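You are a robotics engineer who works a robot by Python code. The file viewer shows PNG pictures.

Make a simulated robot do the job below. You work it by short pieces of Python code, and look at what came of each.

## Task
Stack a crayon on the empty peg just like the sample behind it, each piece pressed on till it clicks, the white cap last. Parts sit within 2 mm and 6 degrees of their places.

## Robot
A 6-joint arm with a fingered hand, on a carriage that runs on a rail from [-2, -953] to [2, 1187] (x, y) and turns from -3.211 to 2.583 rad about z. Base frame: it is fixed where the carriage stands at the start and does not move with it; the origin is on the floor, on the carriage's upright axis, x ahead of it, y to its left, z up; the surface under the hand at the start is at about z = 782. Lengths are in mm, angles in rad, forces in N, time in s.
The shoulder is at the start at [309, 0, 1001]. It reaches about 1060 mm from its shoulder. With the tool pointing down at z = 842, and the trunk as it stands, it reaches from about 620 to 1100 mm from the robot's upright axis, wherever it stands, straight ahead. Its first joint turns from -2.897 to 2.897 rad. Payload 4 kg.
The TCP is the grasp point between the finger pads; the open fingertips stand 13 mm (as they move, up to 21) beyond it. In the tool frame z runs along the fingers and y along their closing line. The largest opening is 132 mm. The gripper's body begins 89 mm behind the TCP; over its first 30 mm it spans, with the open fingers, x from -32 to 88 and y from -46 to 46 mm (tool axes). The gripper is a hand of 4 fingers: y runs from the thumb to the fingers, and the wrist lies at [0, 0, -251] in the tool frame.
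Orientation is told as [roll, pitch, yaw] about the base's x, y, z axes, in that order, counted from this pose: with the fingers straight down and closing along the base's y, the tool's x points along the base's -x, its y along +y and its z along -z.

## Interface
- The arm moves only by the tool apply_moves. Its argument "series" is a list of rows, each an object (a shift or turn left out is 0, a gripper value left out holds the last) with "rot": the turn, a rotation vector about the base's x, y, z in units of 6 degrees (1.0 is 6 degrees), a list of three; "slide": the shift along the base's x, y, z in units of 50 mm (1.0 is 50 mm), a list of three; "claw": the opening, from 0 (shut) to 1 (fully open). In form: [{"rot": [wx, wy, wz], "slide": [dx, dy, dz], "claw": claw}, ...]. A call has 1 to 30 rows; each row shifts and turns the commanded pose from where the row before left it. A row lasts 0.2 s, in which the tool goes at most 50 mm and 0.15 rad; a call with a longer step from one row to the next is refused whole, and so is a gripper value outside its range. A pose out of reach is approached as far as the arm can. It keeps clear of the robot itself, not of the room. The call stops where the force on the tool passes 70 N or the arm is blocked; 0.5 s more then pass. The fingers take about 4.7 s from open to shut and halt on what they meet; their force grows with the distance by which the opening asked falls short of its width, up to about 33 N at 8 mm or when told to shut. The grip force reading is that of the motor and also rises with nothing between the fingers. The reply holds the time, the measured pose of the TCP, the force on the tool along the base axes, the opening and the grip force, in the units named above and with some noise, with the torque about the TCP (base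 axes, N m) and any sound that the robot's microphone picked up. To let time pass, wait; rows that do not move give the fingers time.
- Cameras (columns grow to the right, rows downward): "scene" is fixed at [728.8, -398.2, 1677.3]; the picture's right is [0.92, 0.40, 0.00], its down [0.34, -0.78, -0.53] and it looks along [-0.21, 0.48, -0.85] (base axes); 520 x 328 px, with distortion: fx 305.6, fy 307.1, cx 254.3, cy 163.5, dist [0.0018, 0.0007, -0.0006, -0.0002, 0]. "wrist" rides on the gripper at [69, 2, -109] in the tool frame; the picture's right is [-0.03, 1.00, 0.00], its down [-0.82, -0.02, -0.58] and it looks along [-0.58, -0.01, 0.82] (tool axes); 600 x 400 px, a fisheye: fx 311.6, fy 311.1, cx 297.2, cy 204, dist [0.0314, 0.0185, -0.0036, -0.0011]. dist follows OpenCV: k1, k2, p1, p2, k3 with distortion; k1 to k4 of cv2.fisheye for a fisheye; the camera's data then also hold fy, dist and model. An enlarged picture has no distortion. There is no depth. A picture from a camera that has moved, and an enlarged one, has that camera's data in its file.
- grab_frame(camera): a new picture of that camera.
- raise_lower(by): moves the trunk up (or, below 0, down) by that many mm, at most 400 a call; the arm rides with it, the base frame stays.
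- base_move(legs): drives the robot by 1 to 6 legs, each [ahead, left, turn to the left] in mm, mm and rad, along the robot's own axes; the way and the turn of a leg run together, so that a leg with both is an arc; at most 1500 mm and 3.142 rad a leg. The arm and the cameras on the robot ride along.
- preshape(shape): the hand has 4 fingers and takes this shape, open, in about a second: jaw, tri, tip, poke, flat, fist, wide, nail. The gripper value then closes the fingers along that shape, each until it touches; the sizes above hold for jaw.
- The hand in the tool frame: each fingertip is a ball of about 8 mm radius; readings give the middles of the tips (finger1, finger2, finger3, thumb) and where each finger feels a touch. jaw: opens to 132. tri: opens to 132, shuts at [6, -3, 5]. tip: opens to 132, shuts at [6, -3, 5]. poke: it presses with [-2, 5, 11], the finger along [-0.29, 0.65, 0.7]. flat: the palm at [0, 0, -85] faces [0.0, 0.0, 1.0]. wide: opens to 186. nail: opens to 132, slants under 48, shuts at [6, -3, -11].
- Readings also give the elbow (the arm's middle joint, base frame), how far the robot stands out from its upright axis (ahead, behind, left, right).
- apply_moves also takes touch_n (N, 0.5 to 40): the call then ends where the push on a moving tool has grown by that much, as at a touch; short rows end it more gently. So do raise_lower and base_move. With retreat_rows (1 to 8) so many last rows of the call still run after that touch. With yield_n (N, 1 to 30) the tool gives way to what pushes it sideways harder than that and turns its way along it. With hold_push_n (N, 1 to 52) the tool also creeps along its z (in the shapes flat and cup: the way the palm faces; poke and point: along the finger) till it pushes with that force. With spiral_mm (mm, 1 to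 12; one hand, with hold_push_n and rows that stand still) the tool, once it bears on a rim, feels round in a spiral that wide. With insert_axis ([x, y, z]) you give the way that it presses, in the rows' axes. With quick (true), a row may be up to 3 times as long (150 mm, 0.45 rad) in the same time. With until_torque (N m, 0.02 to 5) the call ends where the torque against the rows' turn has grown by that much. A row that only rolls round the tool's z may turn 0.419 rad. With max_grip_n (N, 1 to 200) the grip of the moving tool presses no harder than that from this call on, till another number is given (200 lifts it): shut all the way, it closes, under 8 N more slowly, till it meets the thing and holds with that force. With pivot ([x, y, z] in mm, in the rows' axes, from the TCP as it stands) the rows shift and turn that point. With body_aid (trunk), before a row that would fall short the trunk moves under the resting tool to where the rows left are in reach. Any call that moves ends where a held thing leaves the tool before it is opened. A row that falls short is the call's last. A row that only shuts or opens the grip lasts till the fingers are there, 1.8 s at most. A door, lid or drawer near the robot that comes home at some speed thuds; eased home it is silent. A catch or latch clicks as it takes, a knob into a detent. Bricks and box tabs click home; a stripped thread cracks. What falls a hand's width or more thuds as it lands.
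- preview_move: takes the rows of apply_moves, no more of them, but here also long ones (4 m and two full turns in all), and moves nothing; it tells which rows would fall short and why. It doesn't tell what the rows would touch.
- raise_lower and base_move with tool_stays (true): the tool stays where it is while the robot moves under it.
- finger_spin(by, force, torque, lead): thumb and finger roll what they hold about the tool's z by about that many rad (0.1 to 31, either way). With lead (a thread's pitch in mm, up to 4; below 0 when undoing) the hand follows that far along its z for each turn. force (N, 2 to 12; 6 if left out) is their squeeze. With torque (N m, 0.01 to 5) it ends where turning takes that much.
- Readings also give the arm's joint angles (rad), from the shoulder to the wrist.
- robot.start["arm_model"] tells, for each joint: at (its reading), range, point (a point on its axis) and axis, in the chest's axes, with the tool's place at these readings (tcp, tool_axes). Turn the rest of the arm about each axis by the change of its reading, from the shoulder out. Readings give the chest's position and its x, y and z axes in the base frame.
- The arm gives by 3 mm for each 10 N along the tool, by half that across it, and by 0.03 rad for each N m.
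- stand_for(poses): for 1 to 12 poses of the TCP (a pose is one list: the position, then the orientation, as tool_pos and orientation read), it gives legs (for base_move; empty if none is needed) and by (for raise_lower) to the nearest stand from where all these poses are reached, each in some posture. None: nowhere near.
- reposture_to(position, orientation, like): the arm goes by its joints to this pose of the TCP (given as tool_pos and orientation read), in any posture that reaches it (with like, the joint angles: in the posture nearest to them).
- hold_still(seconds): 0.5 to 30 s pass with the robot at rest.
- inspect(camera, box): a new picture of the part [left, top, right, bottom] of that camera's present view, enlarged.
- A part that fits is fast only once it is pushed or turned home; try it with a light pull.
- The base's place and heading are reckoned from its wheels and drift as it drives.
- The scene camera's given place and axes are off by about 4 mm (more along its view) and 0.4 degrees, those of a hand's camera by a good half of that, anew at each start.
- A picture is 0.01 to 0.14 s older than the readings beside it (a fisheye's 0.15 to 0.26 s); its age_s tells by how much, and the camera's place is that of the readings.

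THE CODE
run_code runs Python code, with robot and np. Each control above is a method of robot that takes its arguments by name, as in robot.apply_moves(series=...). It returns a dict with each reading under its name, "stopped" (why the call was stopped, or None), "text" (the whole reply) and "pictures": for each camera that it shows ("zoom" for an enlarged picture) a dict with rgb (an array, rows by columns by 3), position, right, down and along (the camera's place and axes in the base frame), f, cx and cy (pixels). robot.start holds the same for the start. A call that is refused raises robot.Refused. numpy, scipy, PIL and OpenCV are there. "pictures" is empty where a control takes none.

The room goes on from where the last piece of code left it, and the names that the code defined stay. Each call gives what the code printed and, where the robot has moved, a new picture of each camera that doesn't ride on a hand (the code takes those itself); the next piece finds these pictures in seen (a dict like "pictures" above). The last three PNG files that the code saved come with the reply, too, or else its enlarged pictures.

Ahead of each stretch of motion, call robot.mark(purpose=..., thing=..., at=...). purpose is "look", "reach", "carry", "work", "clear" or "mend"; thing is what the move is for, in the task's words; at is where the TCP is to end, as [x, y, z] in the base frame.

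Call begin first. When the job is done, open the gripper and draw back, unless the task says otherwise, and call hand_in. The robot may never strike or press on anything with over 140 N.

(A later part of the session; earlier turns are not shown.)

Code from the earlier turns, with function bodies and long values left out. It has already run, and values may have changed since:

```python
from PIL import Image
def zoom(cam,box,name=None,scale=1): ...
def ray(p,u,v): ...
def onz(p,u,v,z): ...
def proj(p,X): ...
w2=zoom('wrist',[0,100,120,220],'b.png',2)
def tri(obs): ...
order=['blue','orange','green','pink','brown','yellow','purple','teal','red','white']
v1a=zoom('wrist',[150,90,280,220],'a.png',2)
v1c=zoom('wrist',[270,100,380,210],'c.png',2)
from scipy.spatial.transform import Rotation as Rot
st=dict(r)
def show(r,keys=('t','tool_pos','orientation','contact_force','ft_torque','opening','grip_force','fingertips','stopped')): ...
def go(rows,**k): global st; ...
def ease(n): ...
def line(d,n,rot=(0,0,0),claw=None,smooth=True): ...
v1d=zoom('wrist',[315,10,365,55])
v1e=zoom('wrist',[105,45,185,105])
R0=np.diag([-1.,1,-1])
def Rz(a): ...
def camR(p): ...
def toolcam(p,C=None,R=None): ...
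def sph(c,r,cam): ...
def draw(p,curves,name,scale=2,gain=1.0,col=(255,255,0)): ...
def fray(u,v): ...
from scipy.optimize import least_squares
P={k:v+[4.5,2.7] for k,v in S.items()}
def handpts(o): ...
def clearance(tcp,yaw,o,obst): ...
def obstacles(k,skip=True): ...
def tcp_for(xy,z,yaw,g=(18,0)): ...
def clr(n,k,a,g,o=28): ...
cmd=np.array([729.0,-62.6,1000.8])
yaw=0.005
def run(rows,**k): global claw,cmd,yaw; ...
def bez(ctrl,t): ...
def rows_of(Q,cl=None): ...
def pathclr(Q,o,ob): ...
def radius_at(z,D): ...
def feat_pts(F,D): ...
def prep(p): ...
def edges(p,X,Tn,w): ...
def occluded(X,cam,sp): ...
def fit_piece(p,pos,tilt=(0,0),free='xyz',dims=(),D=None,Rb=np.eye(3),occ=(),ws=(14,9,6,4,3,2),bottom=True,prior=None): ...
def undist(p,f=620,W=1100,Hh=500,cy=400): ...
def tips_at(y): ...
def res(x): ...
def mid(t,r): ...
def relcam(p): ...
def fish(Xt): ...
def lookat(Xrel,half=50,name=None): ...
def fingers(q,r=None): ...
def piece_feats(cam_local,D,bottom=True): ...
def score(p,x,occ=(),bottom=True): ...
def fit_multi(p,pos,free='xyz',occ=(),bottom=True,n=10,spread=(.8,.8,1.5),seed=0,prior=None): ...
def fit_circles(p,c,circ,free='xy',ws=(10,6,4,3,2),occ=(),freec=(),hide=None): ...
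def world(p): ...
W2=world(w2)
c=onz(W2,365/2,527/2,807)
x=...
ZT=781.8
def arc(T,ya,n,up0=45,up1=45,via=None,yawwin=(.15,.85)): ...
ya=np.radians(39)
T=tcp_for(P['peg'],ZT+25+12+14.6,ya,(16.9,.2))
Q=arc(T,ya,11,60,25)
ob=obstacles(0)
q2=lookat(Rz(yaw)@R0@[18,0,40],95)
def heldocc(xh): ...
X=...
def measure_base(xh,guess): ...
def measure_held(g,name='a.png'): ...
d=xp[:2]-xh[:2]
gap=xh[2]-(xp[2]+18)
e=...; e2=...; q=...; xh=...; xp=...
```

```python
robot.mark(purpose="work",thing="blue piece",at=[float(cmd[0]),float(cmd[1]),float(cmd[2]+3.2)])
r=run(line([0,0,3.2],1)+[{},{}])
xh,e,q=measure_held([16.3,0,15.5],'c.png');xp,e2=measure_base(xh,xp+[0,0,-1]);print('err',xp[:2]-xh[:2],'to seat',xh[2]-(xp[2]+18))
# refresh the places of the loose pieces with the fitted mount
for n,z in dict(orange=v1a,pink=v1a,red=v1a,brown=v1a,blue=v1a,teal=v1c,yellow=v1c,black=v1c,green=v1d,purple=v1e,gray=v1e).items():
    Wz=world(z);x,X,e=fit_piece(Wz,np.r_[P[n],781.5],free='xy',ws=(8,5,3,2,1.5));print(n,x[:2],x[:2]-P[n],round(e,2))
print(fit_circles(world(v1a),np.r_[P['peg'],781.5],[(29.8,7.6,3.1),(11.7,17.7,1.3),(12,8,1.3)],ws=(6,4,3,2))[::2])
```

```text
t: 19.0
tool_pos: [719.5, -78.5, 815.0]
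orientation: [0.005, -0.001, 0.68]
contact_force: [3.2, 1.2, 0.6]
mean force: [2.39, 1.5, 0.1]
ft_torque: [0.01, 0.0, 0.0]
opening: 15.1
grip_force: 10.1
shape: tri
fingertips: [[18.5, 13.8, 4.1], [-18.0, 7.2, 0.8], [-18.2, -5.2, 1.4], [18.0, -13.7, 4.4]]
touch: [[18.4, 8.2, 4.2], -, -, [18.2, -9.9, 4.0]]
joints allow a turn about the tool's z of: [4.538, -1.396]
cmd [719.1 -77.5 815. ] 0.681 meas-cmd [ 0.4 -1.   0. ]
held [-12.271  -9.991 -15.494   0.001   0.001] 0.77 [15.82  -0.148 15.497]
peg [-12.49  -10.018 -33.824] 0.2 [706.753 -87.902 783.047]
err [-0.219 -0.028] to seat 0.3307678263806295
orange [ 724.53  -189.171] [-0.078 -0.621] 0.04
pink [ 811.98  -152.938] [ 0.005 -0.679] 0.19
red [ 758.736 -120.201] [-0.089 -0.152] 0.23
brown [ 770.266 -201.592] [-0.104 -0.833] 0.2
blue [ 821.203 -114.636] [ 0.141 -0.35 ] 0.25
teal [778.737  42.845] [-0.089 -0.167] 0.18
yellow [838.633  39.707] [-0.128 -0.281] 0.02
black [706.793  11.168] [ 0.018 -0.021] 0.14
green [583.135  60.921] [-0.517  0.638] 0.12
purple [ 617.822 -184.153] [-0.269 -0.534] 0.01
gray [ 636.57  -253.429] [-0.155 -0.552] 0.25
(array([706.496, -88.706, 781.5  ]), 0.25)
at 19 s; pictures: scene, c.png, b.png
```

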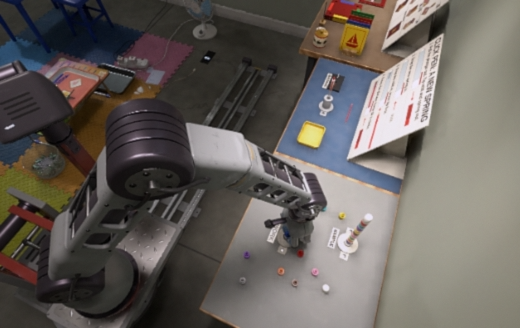

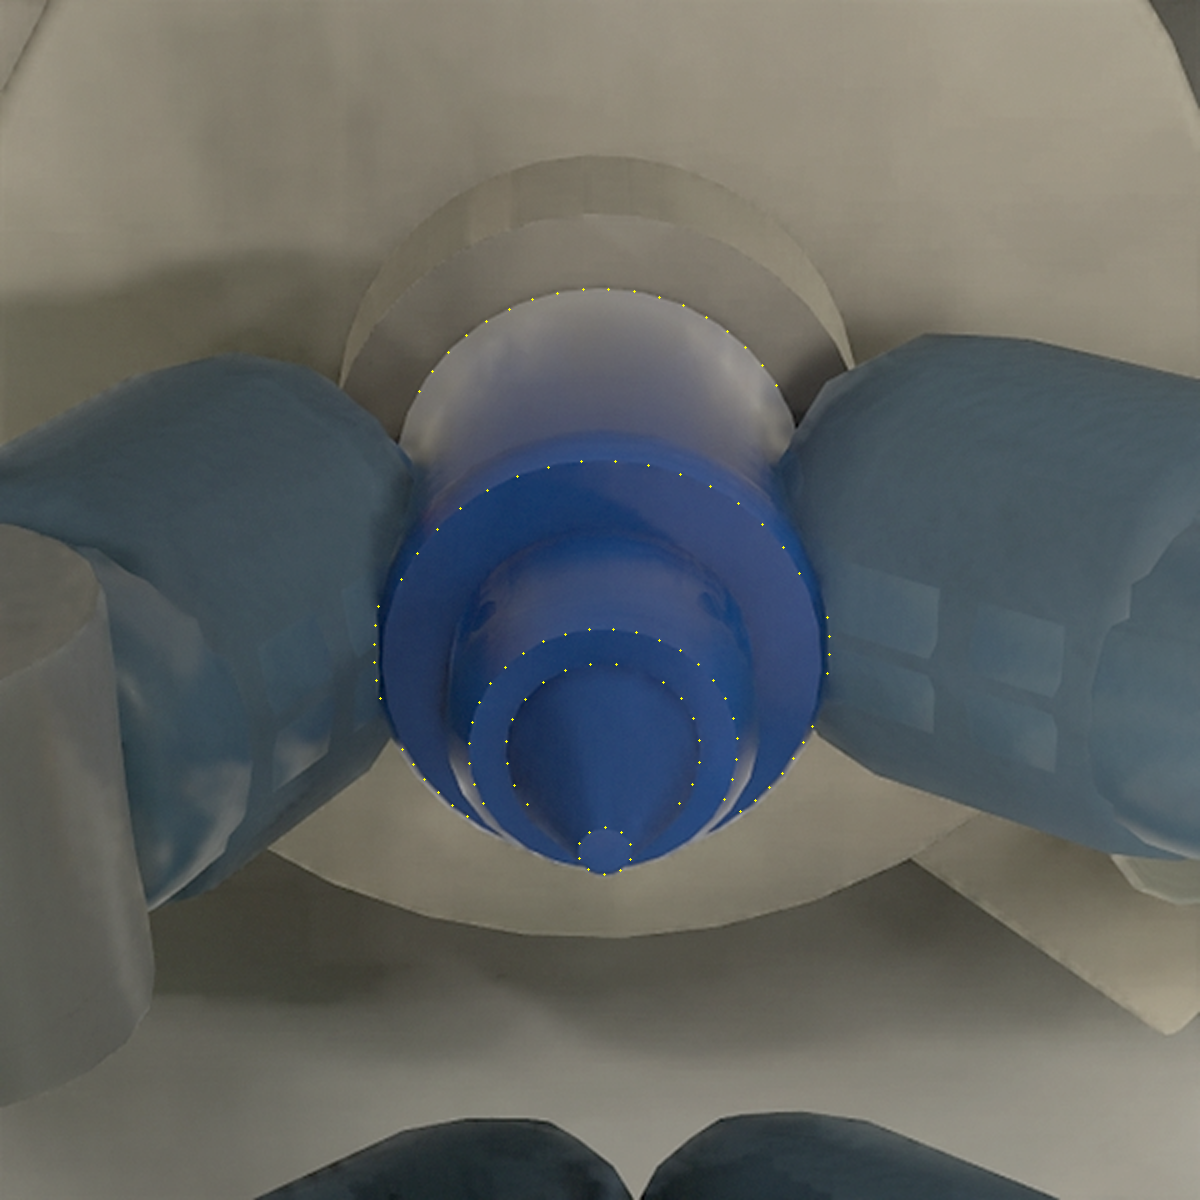

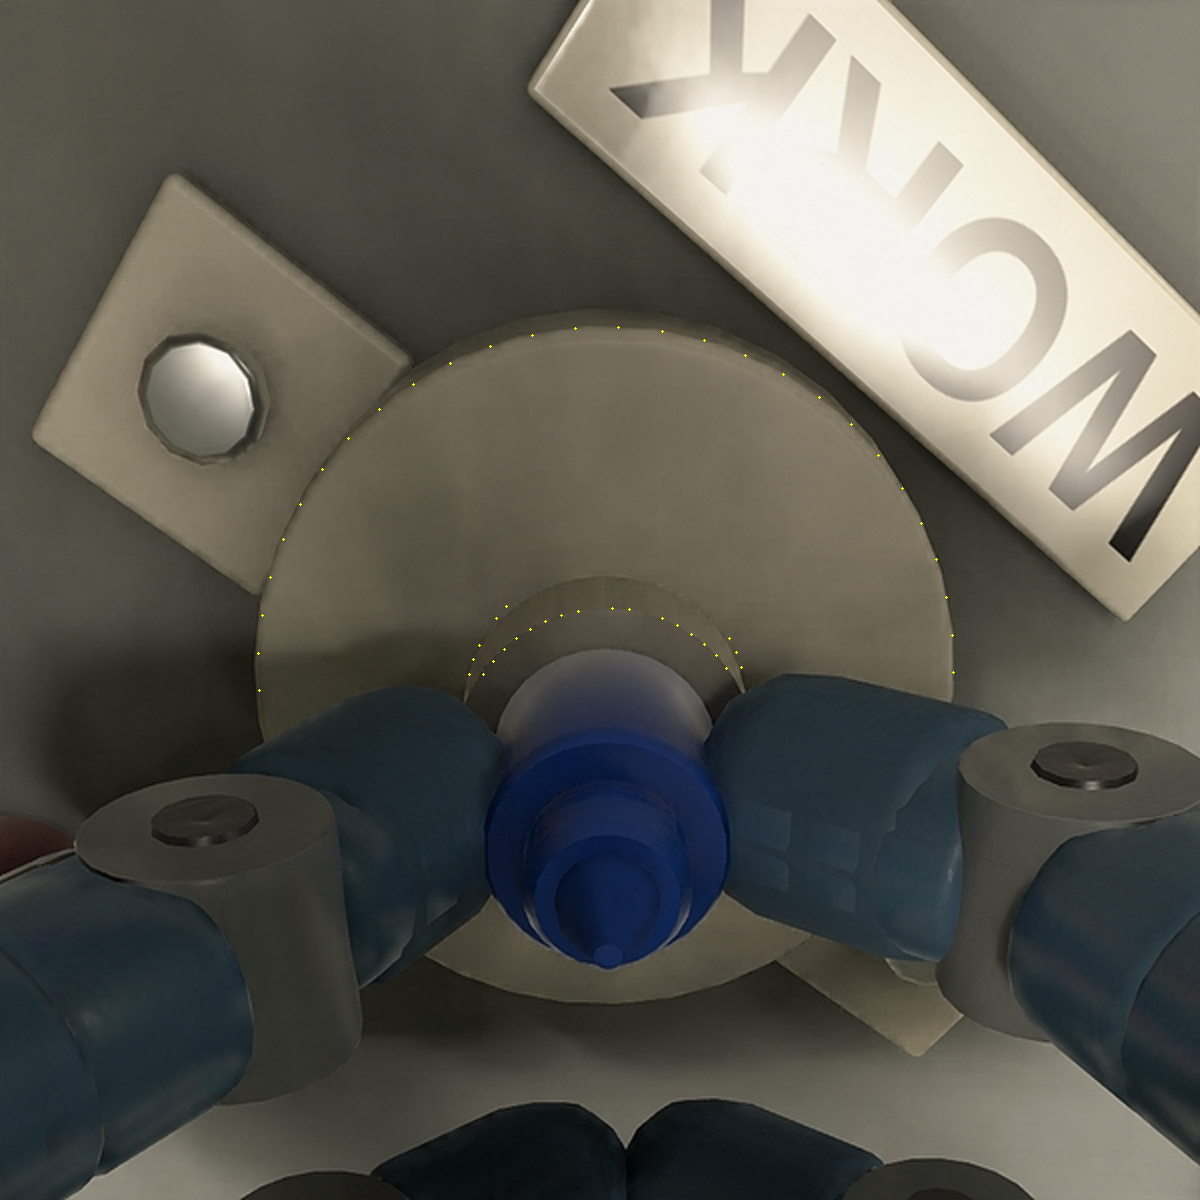

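```python
P.update(orange=np.array([724.4,-189.2]),pink=np.array([811.8,-152.9]),red=np.array([758.6,-120.2]),brown=np.array([770.1,-201.6]),teal=np.array([778.6,42.8]),yellow=np.array([838.5,39.7]),green=np.array([583.0,60.9]),purple=np.array([617.7,-184.2]),peg=np.array([706.3,-88.5]),white=np.array([851.5,-182.6]))
r=run(line([0,0,1.4],1)+[{},{}])
print(r['mean force'])
def approach(k,ya,g,n,up0=40,up1=30,via=None,zh=845,minc=6,yawwin=(.2,.85),dry=False):
    nm=order[k];T=tcp_for(P[nm],zh,ya,(g,0));Q=arc(T,ya,n,up0,up1,via,yawwin);ob=obstacles(k,False)
    c=[clearance(x[:3],x[3],28,ob) for x in Q];print('clearances',c,np.abs(np.diff(Q,axis=0)).max(0))
    if dry: print(Q.round(1));return Q
    assert pathclr(Q[2:],28,ob)[0]>=minc-2
    robot.mark(purpose="clear",thing=order[k-1]+" piece",at=[float(x) for x in cmd+[0,0,30]])
    run([{'claw':29/132}])
    assert st['opening']>25
    robot.mark(purpose="reach",thing=nm+(" piece" if nm!='white' else " cap"),at=[float(T[0]),float(T[1]),ZT+15.5])
    return run(rows_of(Q))
def measure_loose(nm,name='a.png'):
    rel=np.r_[P[nm],ZT]-cmd;q=lookat(rel+[0,0,16],50);x,X,e=fit_multi(q,np.r_[P[nm],ZT]-q['tcp'],occ=fingers(q),spread=(1.2,1.2,1.5));draw(q,[X],name,gain=1.4)
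    print(nm,x[:3],e,'tool',q['Rt'].T@x[:3],'world',x[:3]+q['tcp']);return x,e,q
def wide(name='b.png'):
    Image.fromarray(robot.grab_frame(camera='wrist')['pictures']['wrist']['rgb']).save(name)
if r['mean force'][2]<-1.2:
    r=approach(1,0.,-18,11,55,20)
    x,e,q=measure_loose('orange');wide()
```

```text
t: 19.7
tool_pos: [719.3, -78.6, 815.4]
orientation: [0.006, -0.003, 0.683]
contact_force: [2.7, 2.3, -1.4]
mean force: [2.54, 1.48, -1.95]
ft_torque: [-0.04, -0.07, -0.01]
opening: 14.8
grip_force: 10.2
shape: tri
fingertips: [[18.5, 13.8, 4.1], [-18.0, 7.2, 0.8], [-18.2, -5.2, 1.4], [18.0, -13.7, 4.4]]
touch: [[18.1, 8.2, 3.9], -, -, [18.0, -9.8, 4.6]]
joints allow a turn about the tool's z of: [4.538, -1.396]
cmd [719.1 -77.5 816.4] 0.681 meas-cmd [ 0.2 -1.1 -1. ]
[2.54, 1.48, -1.95]
clearances [(4.0, 'stack'), (4.0, 'stack'), (4.0, 'stack'), (5.0, 'stack'), (14.0, 'stack'), (21.0, 'stack'), (26.0, 'stack'), (37.0, 'stack'), (35.0, 'orange_t'), (31.0, 'orange_t'), (25.0, 'orange_t'), (22.0, 'orange_t')] [ 2.394 21.079 14.574  0.118]
t: 21.3
tool_pos: [716.4, -79.3, 816.6]
orientation: [0.006, 0.001, 0.681]
contact_force: [1.1, 0.0, 0.7]
mean force: [0.8, 0.42, -0.27]
ft_torque: [0.01, 0.02, 0.0]
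opening: 27.9
grip_force: 0.0
shape: tri
fingertips: [[17.9, 22.0, 4.8], [-17.8, 21.2, 4.7], [-18.0, -21.5, 4.8], [18.0, -23.5, 6.4]]
joints allow a turn about the tool's z of: [4.538, -1.396]
cmd [719.1 -77.5 816.4] 0.681 meas-cmd [-2.7 -1.8  0.2]
t: 23.9
tool_pos: [705.2, -191.5, 843.4]
orientation: [-0.003, 0.0, 0.006]
contact_force: [-1.1, -0.2, 0.3]
ft_torque: [-0.02, 0.03, -0.02]
opening: 28.1
grip_force: 0.0
shape: tri
fingertips: [[17.4, 22.9, 4.9], [-17.8, 21.2, 4.7], [-18.0, -21.5, 4.8], [18.0, -23.5, 6.4]]
joints allow a turn about the tool's z of: [4.014, -1.92]
cmd [ 706.4 -189.2  845. ] 0.0 meas-cmd [-1.2 -2.3 -1.6]
orange [ 18.982   1.646 -63.575] 0.74 tool [-19.054   1.772  63.55 ] world [ 722.771 -189.188  781.157]
at 24 s; pictures: scene, a.png, b.png
```

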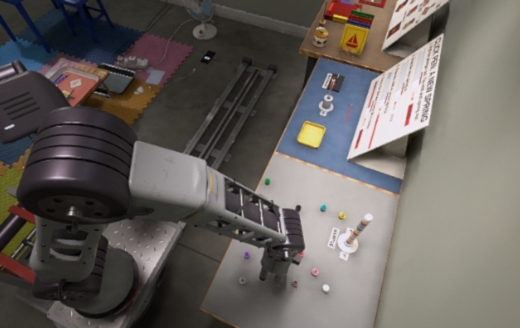

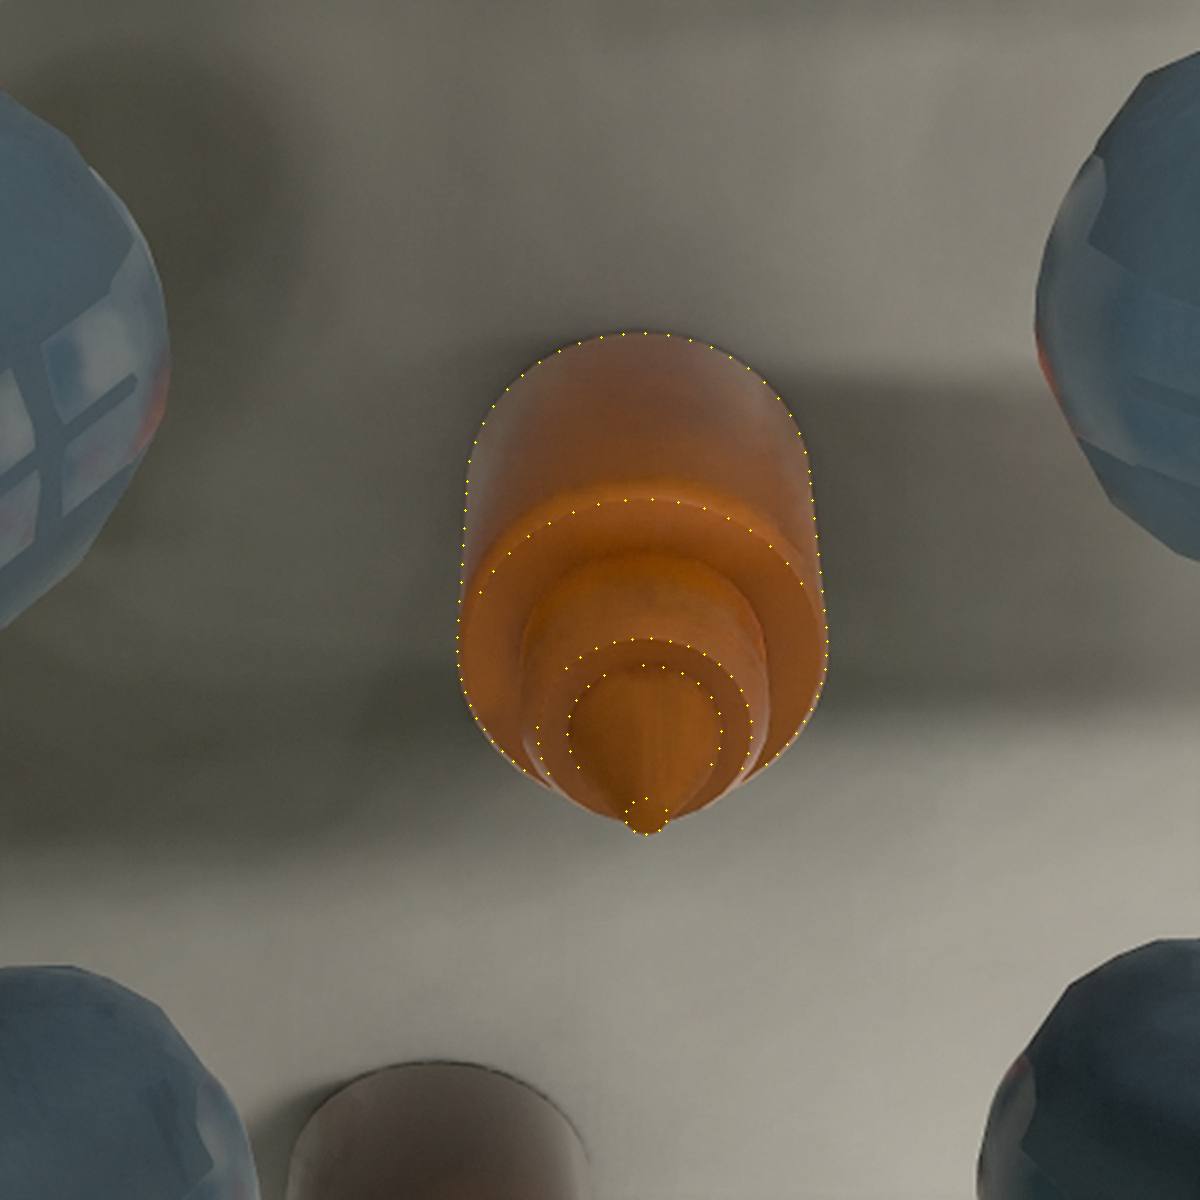

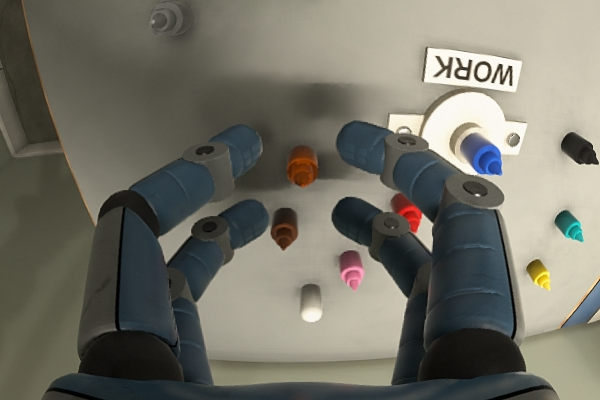

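```python
def descend(x,q,g,zg=15.5,n=6):
    d=x[:3]-q['Rt']@np.array([g,0,zg]);print('d',d);assert np.hypot(*d[:2])<6 and -55<d[2]<-25
    return run(rows_of(bez([[0,0,0,0],[d[0],d[1],d[2]*.2,0],[d[0],d[1],d[2]*.5,0],[*d,0]],ease(n))))
def measure_between(g,name='a.png'):
    q=lookat(Rz(yaw)@R0@[g,0,0],60);x,X,e=fit_multi(q,q['Rt']@[g,0,15.5],occ=fingers(q),spread=(1.2,1.2,1.5));t=q['Rt'].T@x[:3];print('between',t,e);draw(q,[X],name,gain=1.4);return t,e,q
def grip(t,q,g,zg=15.5):
    dt=t-[g,0,zg];assert np.abs(dt).max()<4.5
    rows=[]
    if abs(dt[0])>.6 or abs(dt[1])>1.3 or dt[2]>1.3: rows=line(q['Rt']@(dt*[.8,.7,dt[2]>0]),2,claw=23/132)
    return run(rows+[{'claw':12.3/132},{}])
r=descend(x,q,-18)
t,e,q=measure_between(-18)
if e>.55:
    r=grip(t,q,-18);xh,e,q=measure_held([-18,0,14.5],'c.png');wide()
```

```text
d [  0.999   1.646 -48.056]
t: 25.6
tool_pos: [707.0, -190.7, 796.6]
orientation: [-0.003, 0.0, 0.006]
contact_force: [-1.4, -0.1, -0.7]
ft_torque: [-0.01, 0.0, 0.0]
opening: 28.1
grip_force: 0.1
shape: tri
fingertips: [[17.4, 22.9, 4.9], [-17.8, 21.2, 4.7], [-18.0, -21.5, 4.8], [18.0, -23.5, 6.4]]
joints allow a turn about the tool's z of: [4.014, -1.92]
cmd [ 707.4 -187.6  796.9] 0.0 meas-cmd [-0.4 -3.1 -0.3]
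between [-17.658   0.413  15.545] 0.78
t: 26.7
tool_pos: [707.1, -190.6, 796.7]
orientation: [-0.003, 0.0, 0.006]
contact_force: [-0.2, -0.6, 0.7]
mean force: [-0.19, 0.05, -0.08]
ft_torque: [0.0, -0.01, 0.01]
opening: 12.0
grip_force: 0.0
shape: tri
fingertips: [[17.3, 13.7, 4.5], [-17.2, 15.4, 5.4], [-17.2, -14.4, 6.2], [17.9, -13.5, 5.3]]
touch: [-, [-16.5, 8.9, 4.8], [-16.8, -10.5, 8.0], -]
joints allow a turn about the tool's z of: [4.014, -1.92]
cmd [ 707.4 -187.6  796.9] 0.0 meas-cmd [-0.3 -3.  -0.2]
held [ 16.621  -0.043 -13.911  -0.005  -0.011] 0.8 [-16.59   -0.036  13.948]
at 27 s; pictures: scene, a.png, c.png, b.png
```

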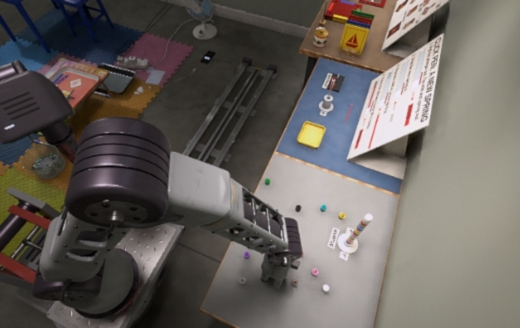

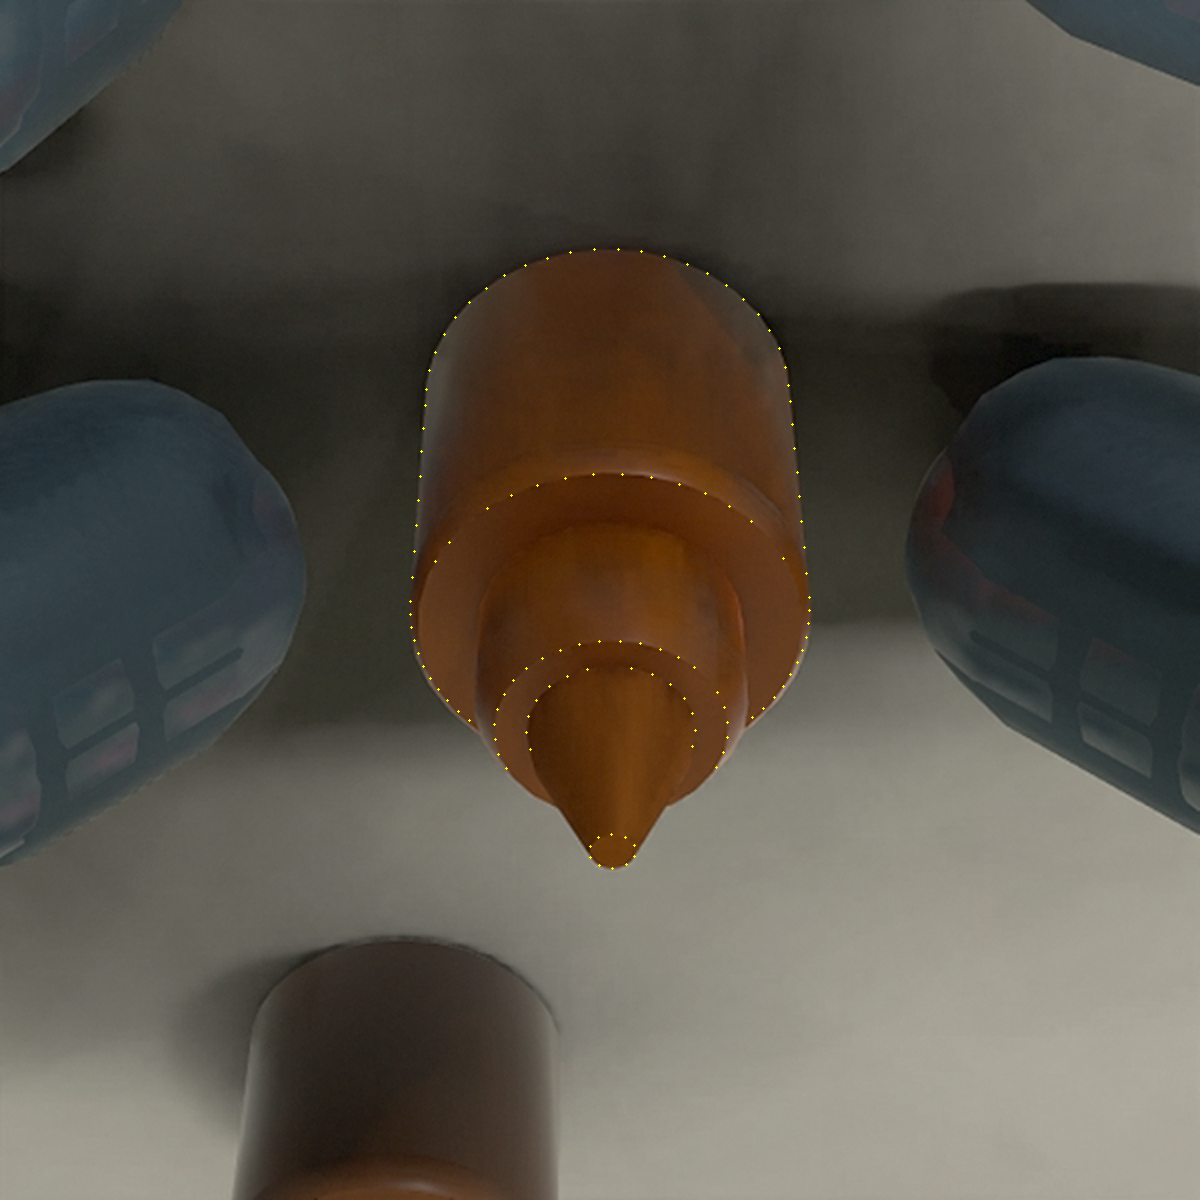

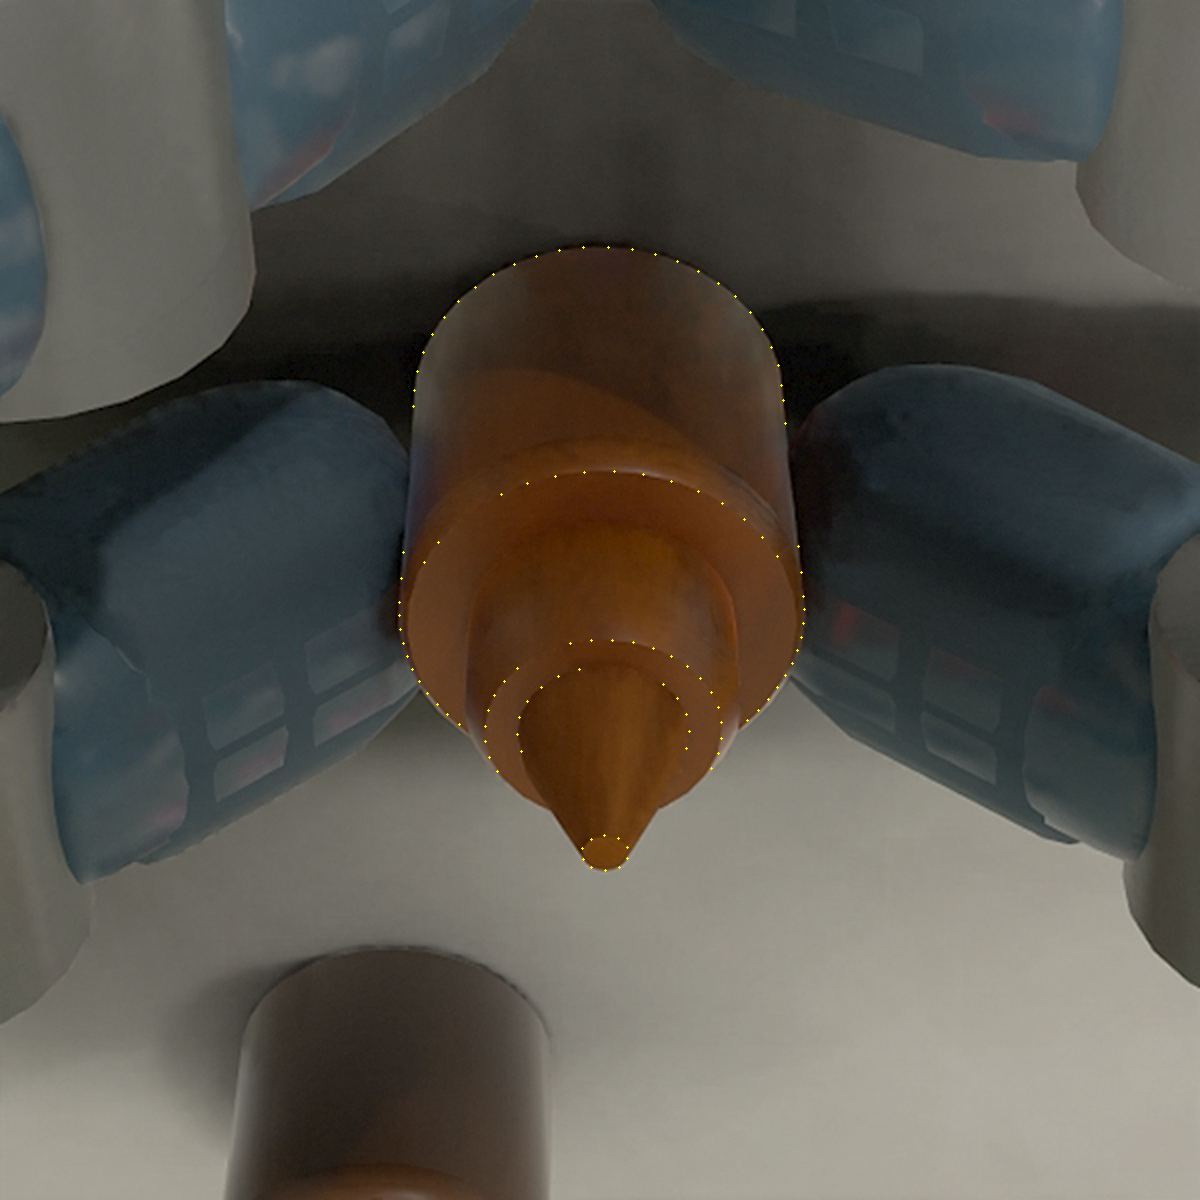

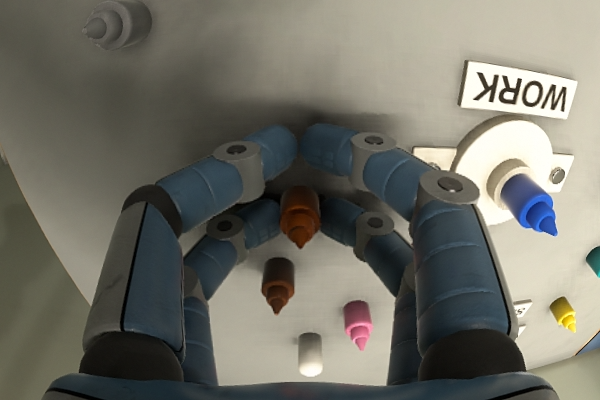

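```python
r=run([{'claw':0.0},{}],max_grip_n=11)
xh,e,q=measure_held([-17,0,13.5],'c.png');wide()
```

```text
t: 28.0
tool_pos: [707.1, -190.6, 796.9]
orientation: [-0.003, 0.0, 0.006]
contact_force: [0.6, -0.3, 0.1]
mean force: [-0.14, 0.05, 0.47]
ft_torque: [-0.03, -0.05, -0.03]
opening: 3.7
grip_force: 3.3
shape: tri
fingertips: [[17.6, 7.5, 3.6], [-17.5, 14.2, 5.2], [-17.6, -13.7, 4.3], [18.1, -6.4, 5.6]]
touch: [-, [-16.9, 8.1, 5.3], [-16.6, -8.6, 4.8], -]
joints allow a turn about the tool's z of: [4.014, -1.92]
cmd [ 707.4 -187.6  796.9] 0.0 meas-cmd [-0.3 -3.  -0. ]
held [ 15.8     0.482 -14.11   -0.002  -0.006] 0.8 [-15.772   0.494  14.142]
at 28 s; pictures: scene, c.png, b.png
```

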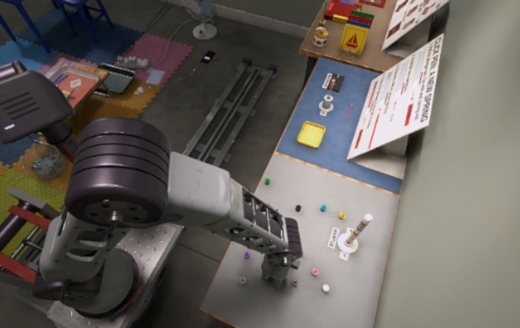

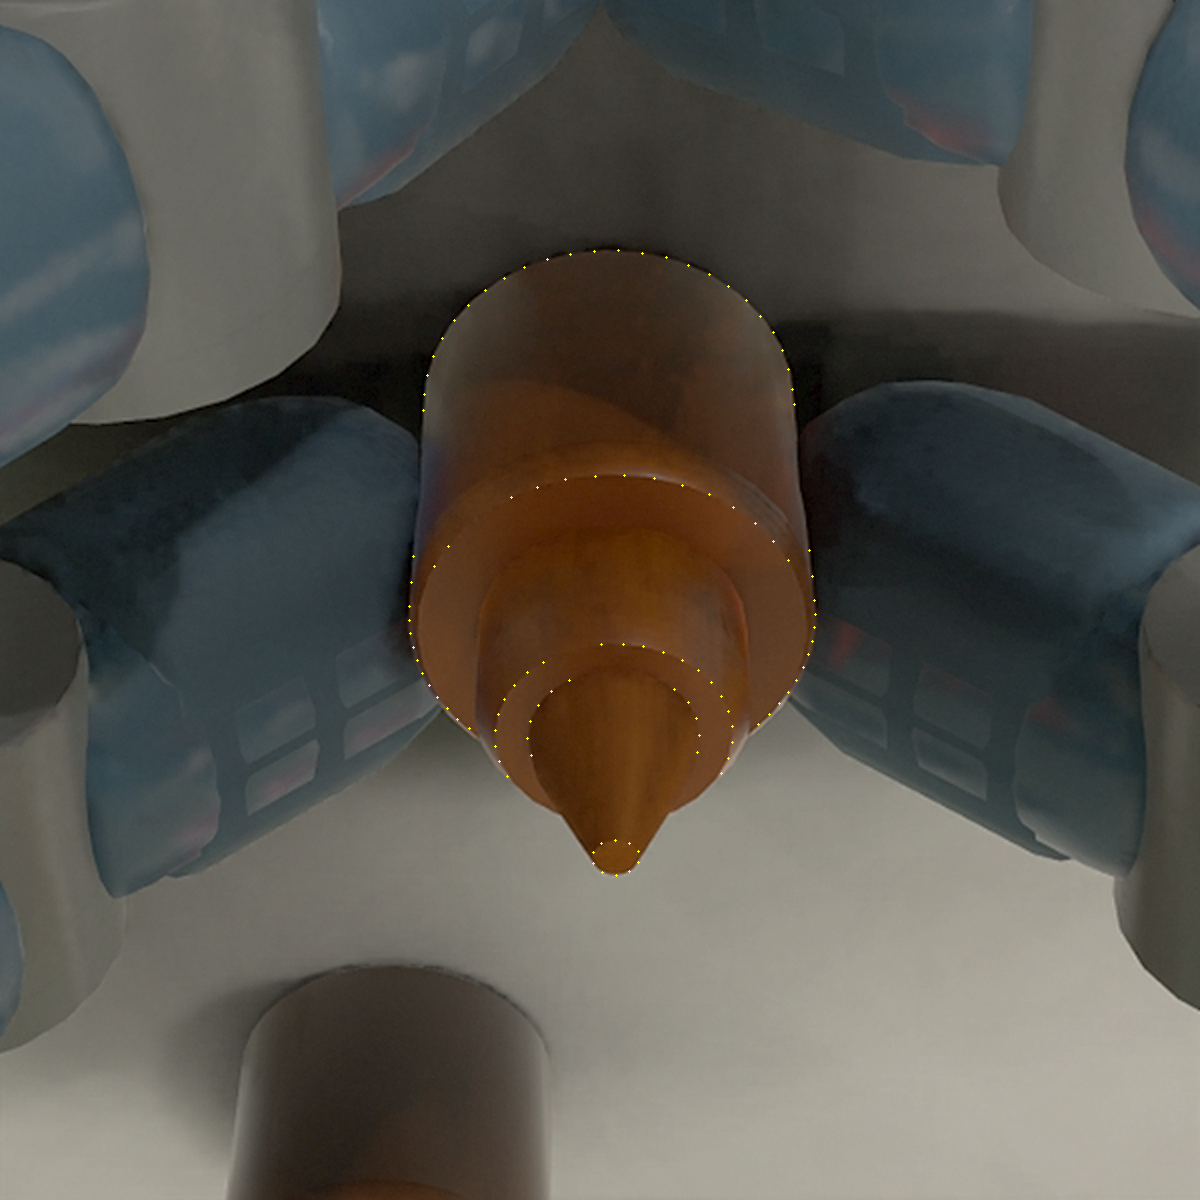

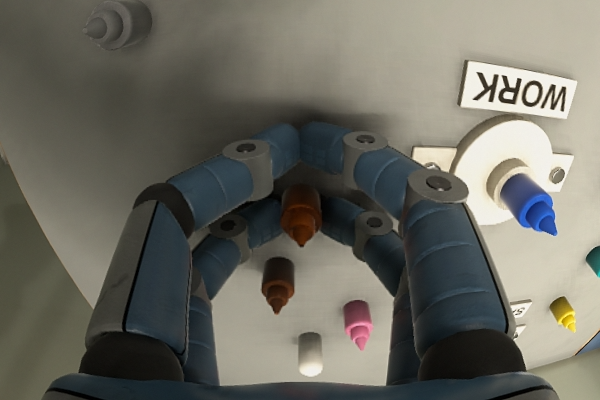

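```python
ZT=781.3
def fingers(q,r=None):
    out=[]
    for t in np.array((r or st)['fingertips']):
        sg=np.sign(t[1])
        for k in (0,.25,.5,.75,1,1.3): out.append(np.r_[q['Rt']@(np.array([18*np.sign(t[0]),t[1]+sg*1.,3.])+k*np.array([0,sg*14,-19])),9.4+(2.5 if k>.9 else 0)])
    return out
def heldocc(xh):
    R=Rot.from_rotvec([xh[3],xh[4],0]).as_matrix();out=[np.r_[xh[:3]+R@[0,0,z],9.6] for z in (6,10,14,20)]
    for a in np.linspace(0,2*np.pi,20,endpoint=False): out.append(np.r_[xh[:3]+R@[6.5*np.cos(a),6.5*np.sin(a),1.5],3.4])
    return out
def measure_stack(k,xh,guess=None,name='b.png'):
    "top piece of a stack of k pieces: its bottom centre, from the TCP"
    w=np.r_[P['peg'],ZT+18*k];q=lookat(w-cmd+[0,0,22],50);tcp=(q['tcp']+st['tool_pos'])/2;g=w-tcp
    zp=g[2]
    x,X,e=fit_multi(q,g if guess is None else np.r_[guess[:2],zp],occ=fingers(q)+heldocc(xh),spread=(1,1,.5),n=12,prior=lambda z:[(z[2]-zp)*.7])
    draw(q,[X],name,gain=1.6);print('stack',x[:3],e,len(X),'world',x[:3]+tcp,'| err',x[:2]-xh[:2],'to seat',round(xh[2]-x[2]-18,2));return x,e
def carry(k,xh,q,ya,n,up0=50,up1=25,via=None,yawwin=(.2,.85),minc=6,dry=False):
    g=q['Rt'].T@xh[:3];T=tcp_for(P['peg'],ZT+18*k+32.4+5+g[2],ya,g[:2])+[0.3,1.2,0.3];Q=arc(T,ya,n,up0,up1,via,yawwin);ob=obstacles(k)
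    print('clearances',[clearance(x[:3],x[3],12,ob) for x in Q],np.abs(np.diff(Q,axis=0)).max(0))
    B=np.array([x[:3]+Rz(x[3])@R0@g for x in Q]);print('piece: distance from stack axis, height over its tip',np.c_[np.linalg.norm(B[:,:2]-P['peg'],axis=1),B[:,2]-(ZT+18*k+32.4)].round(0).tolist())
    if dry: return Q
    assert pathclr(Q,12,ob)[0]>=minc
    robot.mark(purpose="carry",thing=order[k]+(" piece" if k<9 else " cap"),at=[float(T[0]),float(T[1]),float(T[2]-19.4)])
    return run(rows_of(Q))
r=carry(1,xh,q,0.,10,55,22)
xh,e,q=measure_held(q['Rt'].T@xh[:3]);xs,e2=measure_stack(1,xh)
```

```text
clearances [(27.0, 'brown'), (27.0, 'brown'), (28.0, 'brown'), (34.0, 'brown_t'), (44.0, 'brown_t'), (37.0, 'stack'), (26.0, 'stack'), (21.0, 'stack'), (18.0, 'stack'), (10.0, 'stack'), (5.0, 'stack')] [ 3.52  21.193 16.735  0.   ]
piece: distance from stack axis, height over its tip [[100.0, -49.0], [100.0, -45.0], [99.0, -33.0], [95.0, -16.0], [83.0, 0.0], [64.0, 13.0], [43.0, 20.0], [22.0, 22.0], [5.0, 19.0], [1.0, 10.0], [1.0, 5.0]]
Traceback (most recent call last):
  File "code26", line 26, in <module>
    r=carry(1,xh,q,0.,10,55,22)
  File "code26", line 23, in carry
    assert pathclr(Q,12,ob)[0]>=minc
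           ^^^^^^^^^^^^^^^^^^^^^^^^^
AssertionError
at 28 s; pictures: none, as the robot has not moved
```

```python
_ob=obstacles
def obstacles(k,skip=True):
    ob=_ob(k,skip);ob['stack']=(P['peg'],9,ZT+18+18*k);ob['stack_t']=(P['peg'],5,ZT+33+18*k);return ob
r=carry(1,xh,q,0.,10,55,22,minc=3)
xh,e,q=measure_held(q['Rt'].T@xh[:3]);xs,e2=measure_stack(1,xh)
```

```text
clearances [(27.0, 'brown'), (27.0, 'brown'), (28.0, 'brown'), (34.0, 'brown_t'), (44.0, 'brown_t'), (41.0, 'stack_t'), (29.0, 'stack_t'), (22.0, 'stack_t'), (19.0, 'stack_t'), (12.0, 'stack_t'), (8.0, 'stack_t')] [ 3.52  21.193 16.735  0.   ]
piece: distance from stack axis, height over its tip [[100.0, -49.0], [100.0, -45.0], [99.0, -33.0], [95.0, -16.0], [83.0, 0.0], [64.0, 13.0], [43.0, 20.0], [22.0, 22.0], [5.0, 19.0], [1.0, 10.0], [1.0, 5.0]]
t: 30.4
tool_pos: [689.7, -90.4, 851.3]
orientation: [-0.004, 0.0, 0.006]
contact_force: [0.2, 0.0, -0.6]
ft_torque: [-0.03, -0.01, -0.02]
opening: 3.7
grip_force: 3.5
shape: tri
fingertips: [[17.6, 7.2, 5.5], [-17.5, 14.2, 5.2], [-17.6, -13.7, 4.3], [18.1, -6.4, 5.6]]
touch: [-, [-17.0, 7.9, 4.3], [-16.6, -8.1, 5.4], -]
joints allow a turn about the tool's z of: [3.84, -2.094]
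cmd [690.8 -87.8 851.1] 0.0 meas-cmd [-1.1 -2.6  0.2]
held [ 15.785   0.306 -14.286  -0.003  -0.008] 0.8 [-15.785   0.288  14.287]
stack [ 15.218   0.553 -53.749] 0.78 58 world [705.729 -89.835 797.859] | err [-0.567  0.247] to seat 21.46
at 30 s; pictures: scene, a.png, b.png
```

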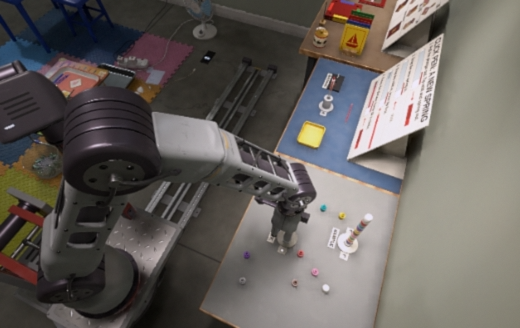

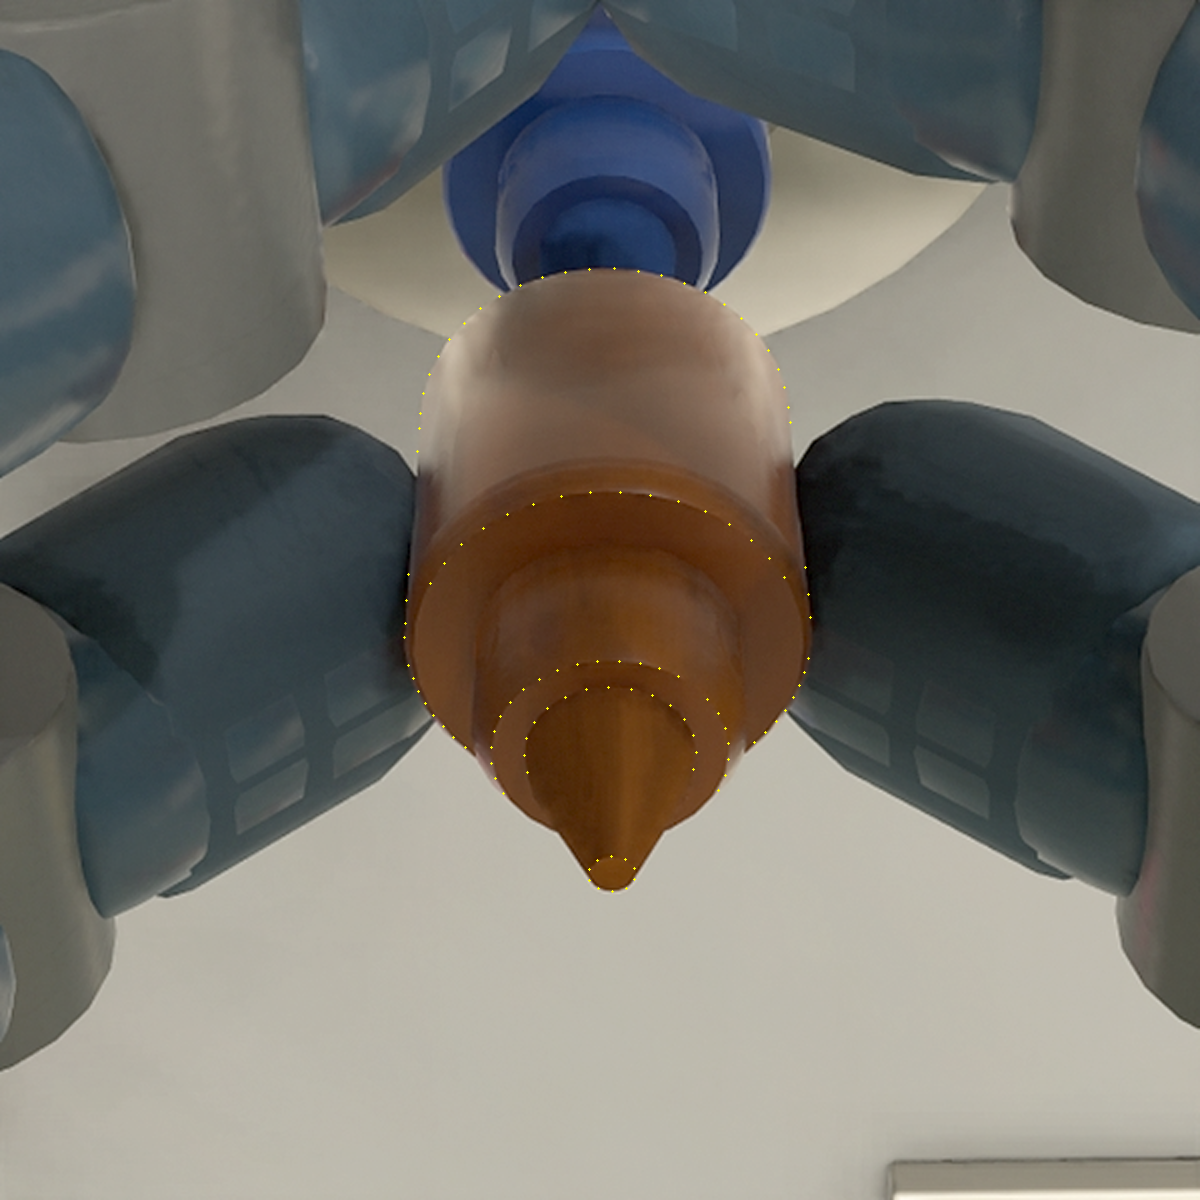

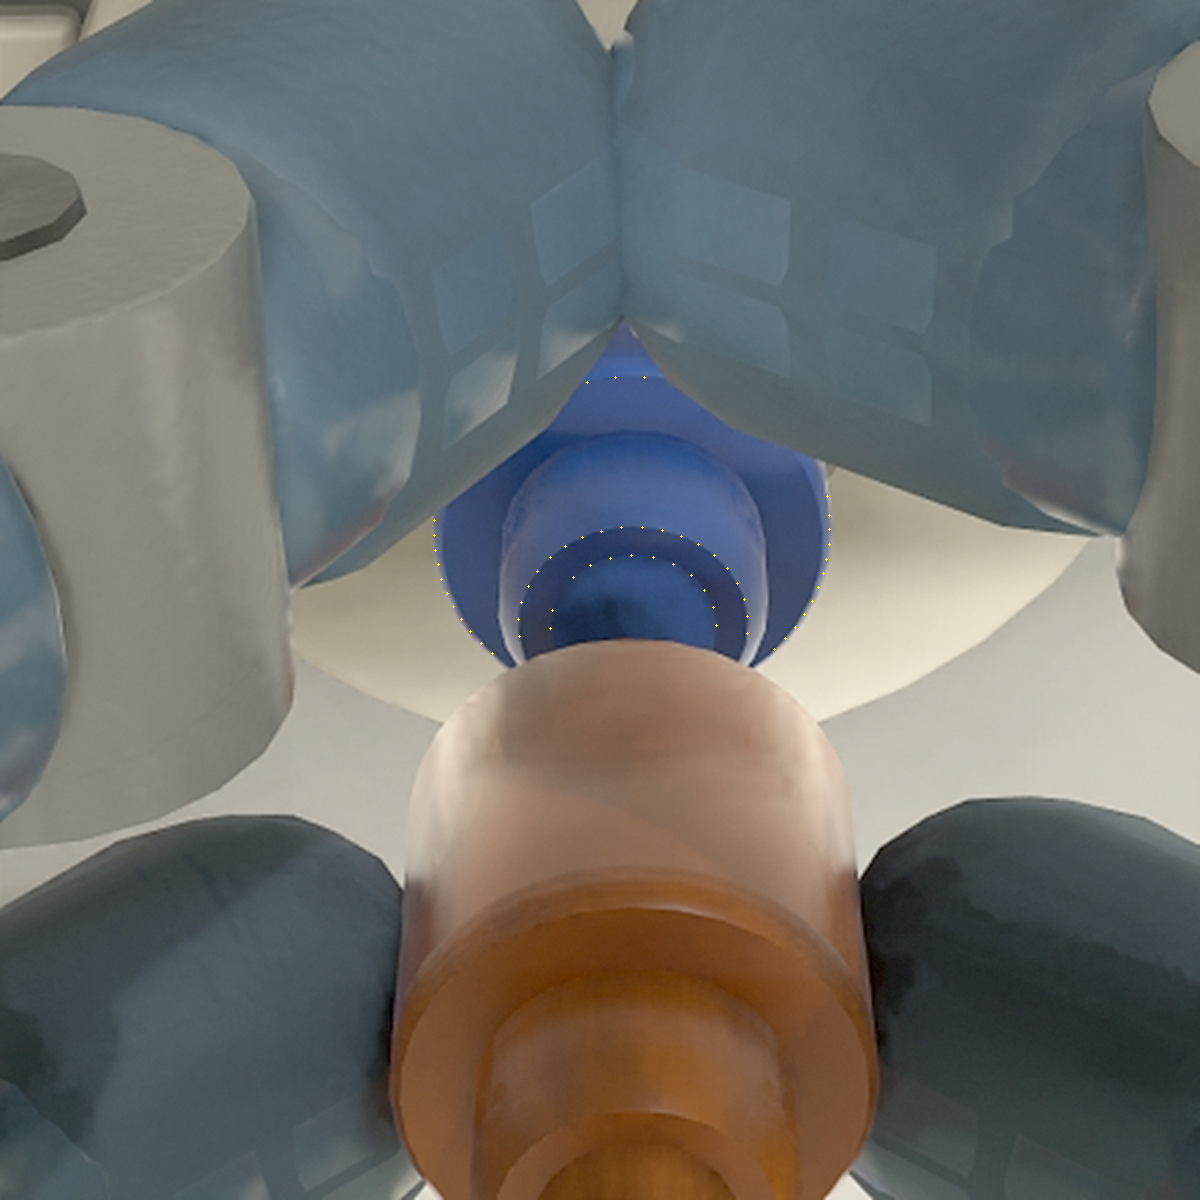

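```python
def lower_and_press(k,xh,xs,q,over=3.,touch=12,tol=1.8):
    d=np.r_[xs[:2]-xh[:2],-(xh[2]-xs[2]-18-10.5)];assert np.hypot(*d[:2])<5
    r=run(rows_of(bez([[0,0,0,0],[d[0],d[1],d[2]*.3,0],[*d,0]],ease(3))))
    xh,e,q=measure_held(q['Rt'].T@xh[:3]);xs,e2=measure_stack(k,xh,xs[:3]-d)
    d=xs[:2]-xh[:2];gap=xh[2]-xs[2]-18
    if e>.5 and e2>.5 and np.hypot(*d)<tol and np.hypot(*xh[3:])<.12 and 7<gap<14:
        press(k,d,gap,over,touch)
        xh,e,q=measure_held(q['Rt'].T@xh[:3]-[0,0,.7],'c.png');print('piece world',xh[:3]+(q['tcp']+st['tool_pos'])/2,'wanted z',ZT+18*(k+1))
    else: print('NOT PRESSED')
    return xh,xs,q
def press(k,d,gap,over=3.,touch=12):
    robot.mark(purpose="work",thing=order[k]+(" piece" if k<9 else " cap"),at=[float(cmd[0]+d[0]),float(cmd[1]+d[1]),float(cmd[2]-gap)])
    return run(line([d[0],d[1],-1.5],1)+line([0,0,-(gap-1.5+over)],5,smooth=False),touch_n=touch)
xh,xs,q=lower_and_press(1,xh,xs,q)
```

```text
t: 31.3
tool_pos: [690.5, -88.1, 839.5]
orientation: [-0.004, 0.0, 0.006]
contact_force: [-0.6, 0.8, 0.3]
ft_torque: [0.01, -0.01, -0.03]
opening: 3.7
grip_force: 2.7
shape: tri
fingertips: [[17.6, 7.2, 5.5], [-17.5, 14.2, 5.2], [-17.6, -13.7, 4.3], [18.1, -6.4, 5.6]]
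touch: [-, [-17.2, 8.5, 5.8], [-16.9, -8.1, 5.2], -]
joints allow a turn about the tool's z of: [3.84, -2.094]
cmd [690.3 -87.5 840.2] 0.0 meas-cmd [ 0.2 -0.6 -0.7]
held [ 15.767   0.315 -14.313  -0.004  -0.006] 0.81 [-15.789   0.287  14.29 ]
stack [ 16.144  -0.04  -42.186] 0.81 39 world [706.225 -88.912 797.921] | err [ 0.376 -0.355] to seat 9.87
t: 33.0
tool_pos: [689.7, -89.2, 826.3]
orientation: [-0.003, -0.002, 0.005]
contact_force: [2.1, -0.1, 4.0]
ft_torque: [0.02, -0.07, 0.02]
opening: 3.9
grip_force: 2.8
shape: tri
fingertips: [[17.6, 7.2, 5.5], [-17.5, 14.2, 5.2], [-17.6, -13.7, 4.3], [18.1, -6.4, 5.6]]
touch: [-, [-17.0, 8.6, 4.7], [-17.3, -8.0, 4.9], -]
joints allow a turn about the tool's z of: [3.84, -2.094]
heard: snap
cmd [690.6 -87.9 827.3] 0.0 meas-cmd [-0.9 -1.3 -1. ]
held [15.601  0.089 -9.86   0.001 -0.006] 0.75 [-15.566   0.072   9.917]
piece world [705.952 -89.612 817.217] wanted z 817.3
at 33 s; pictures: scene, a.png, b.png, c.png
```

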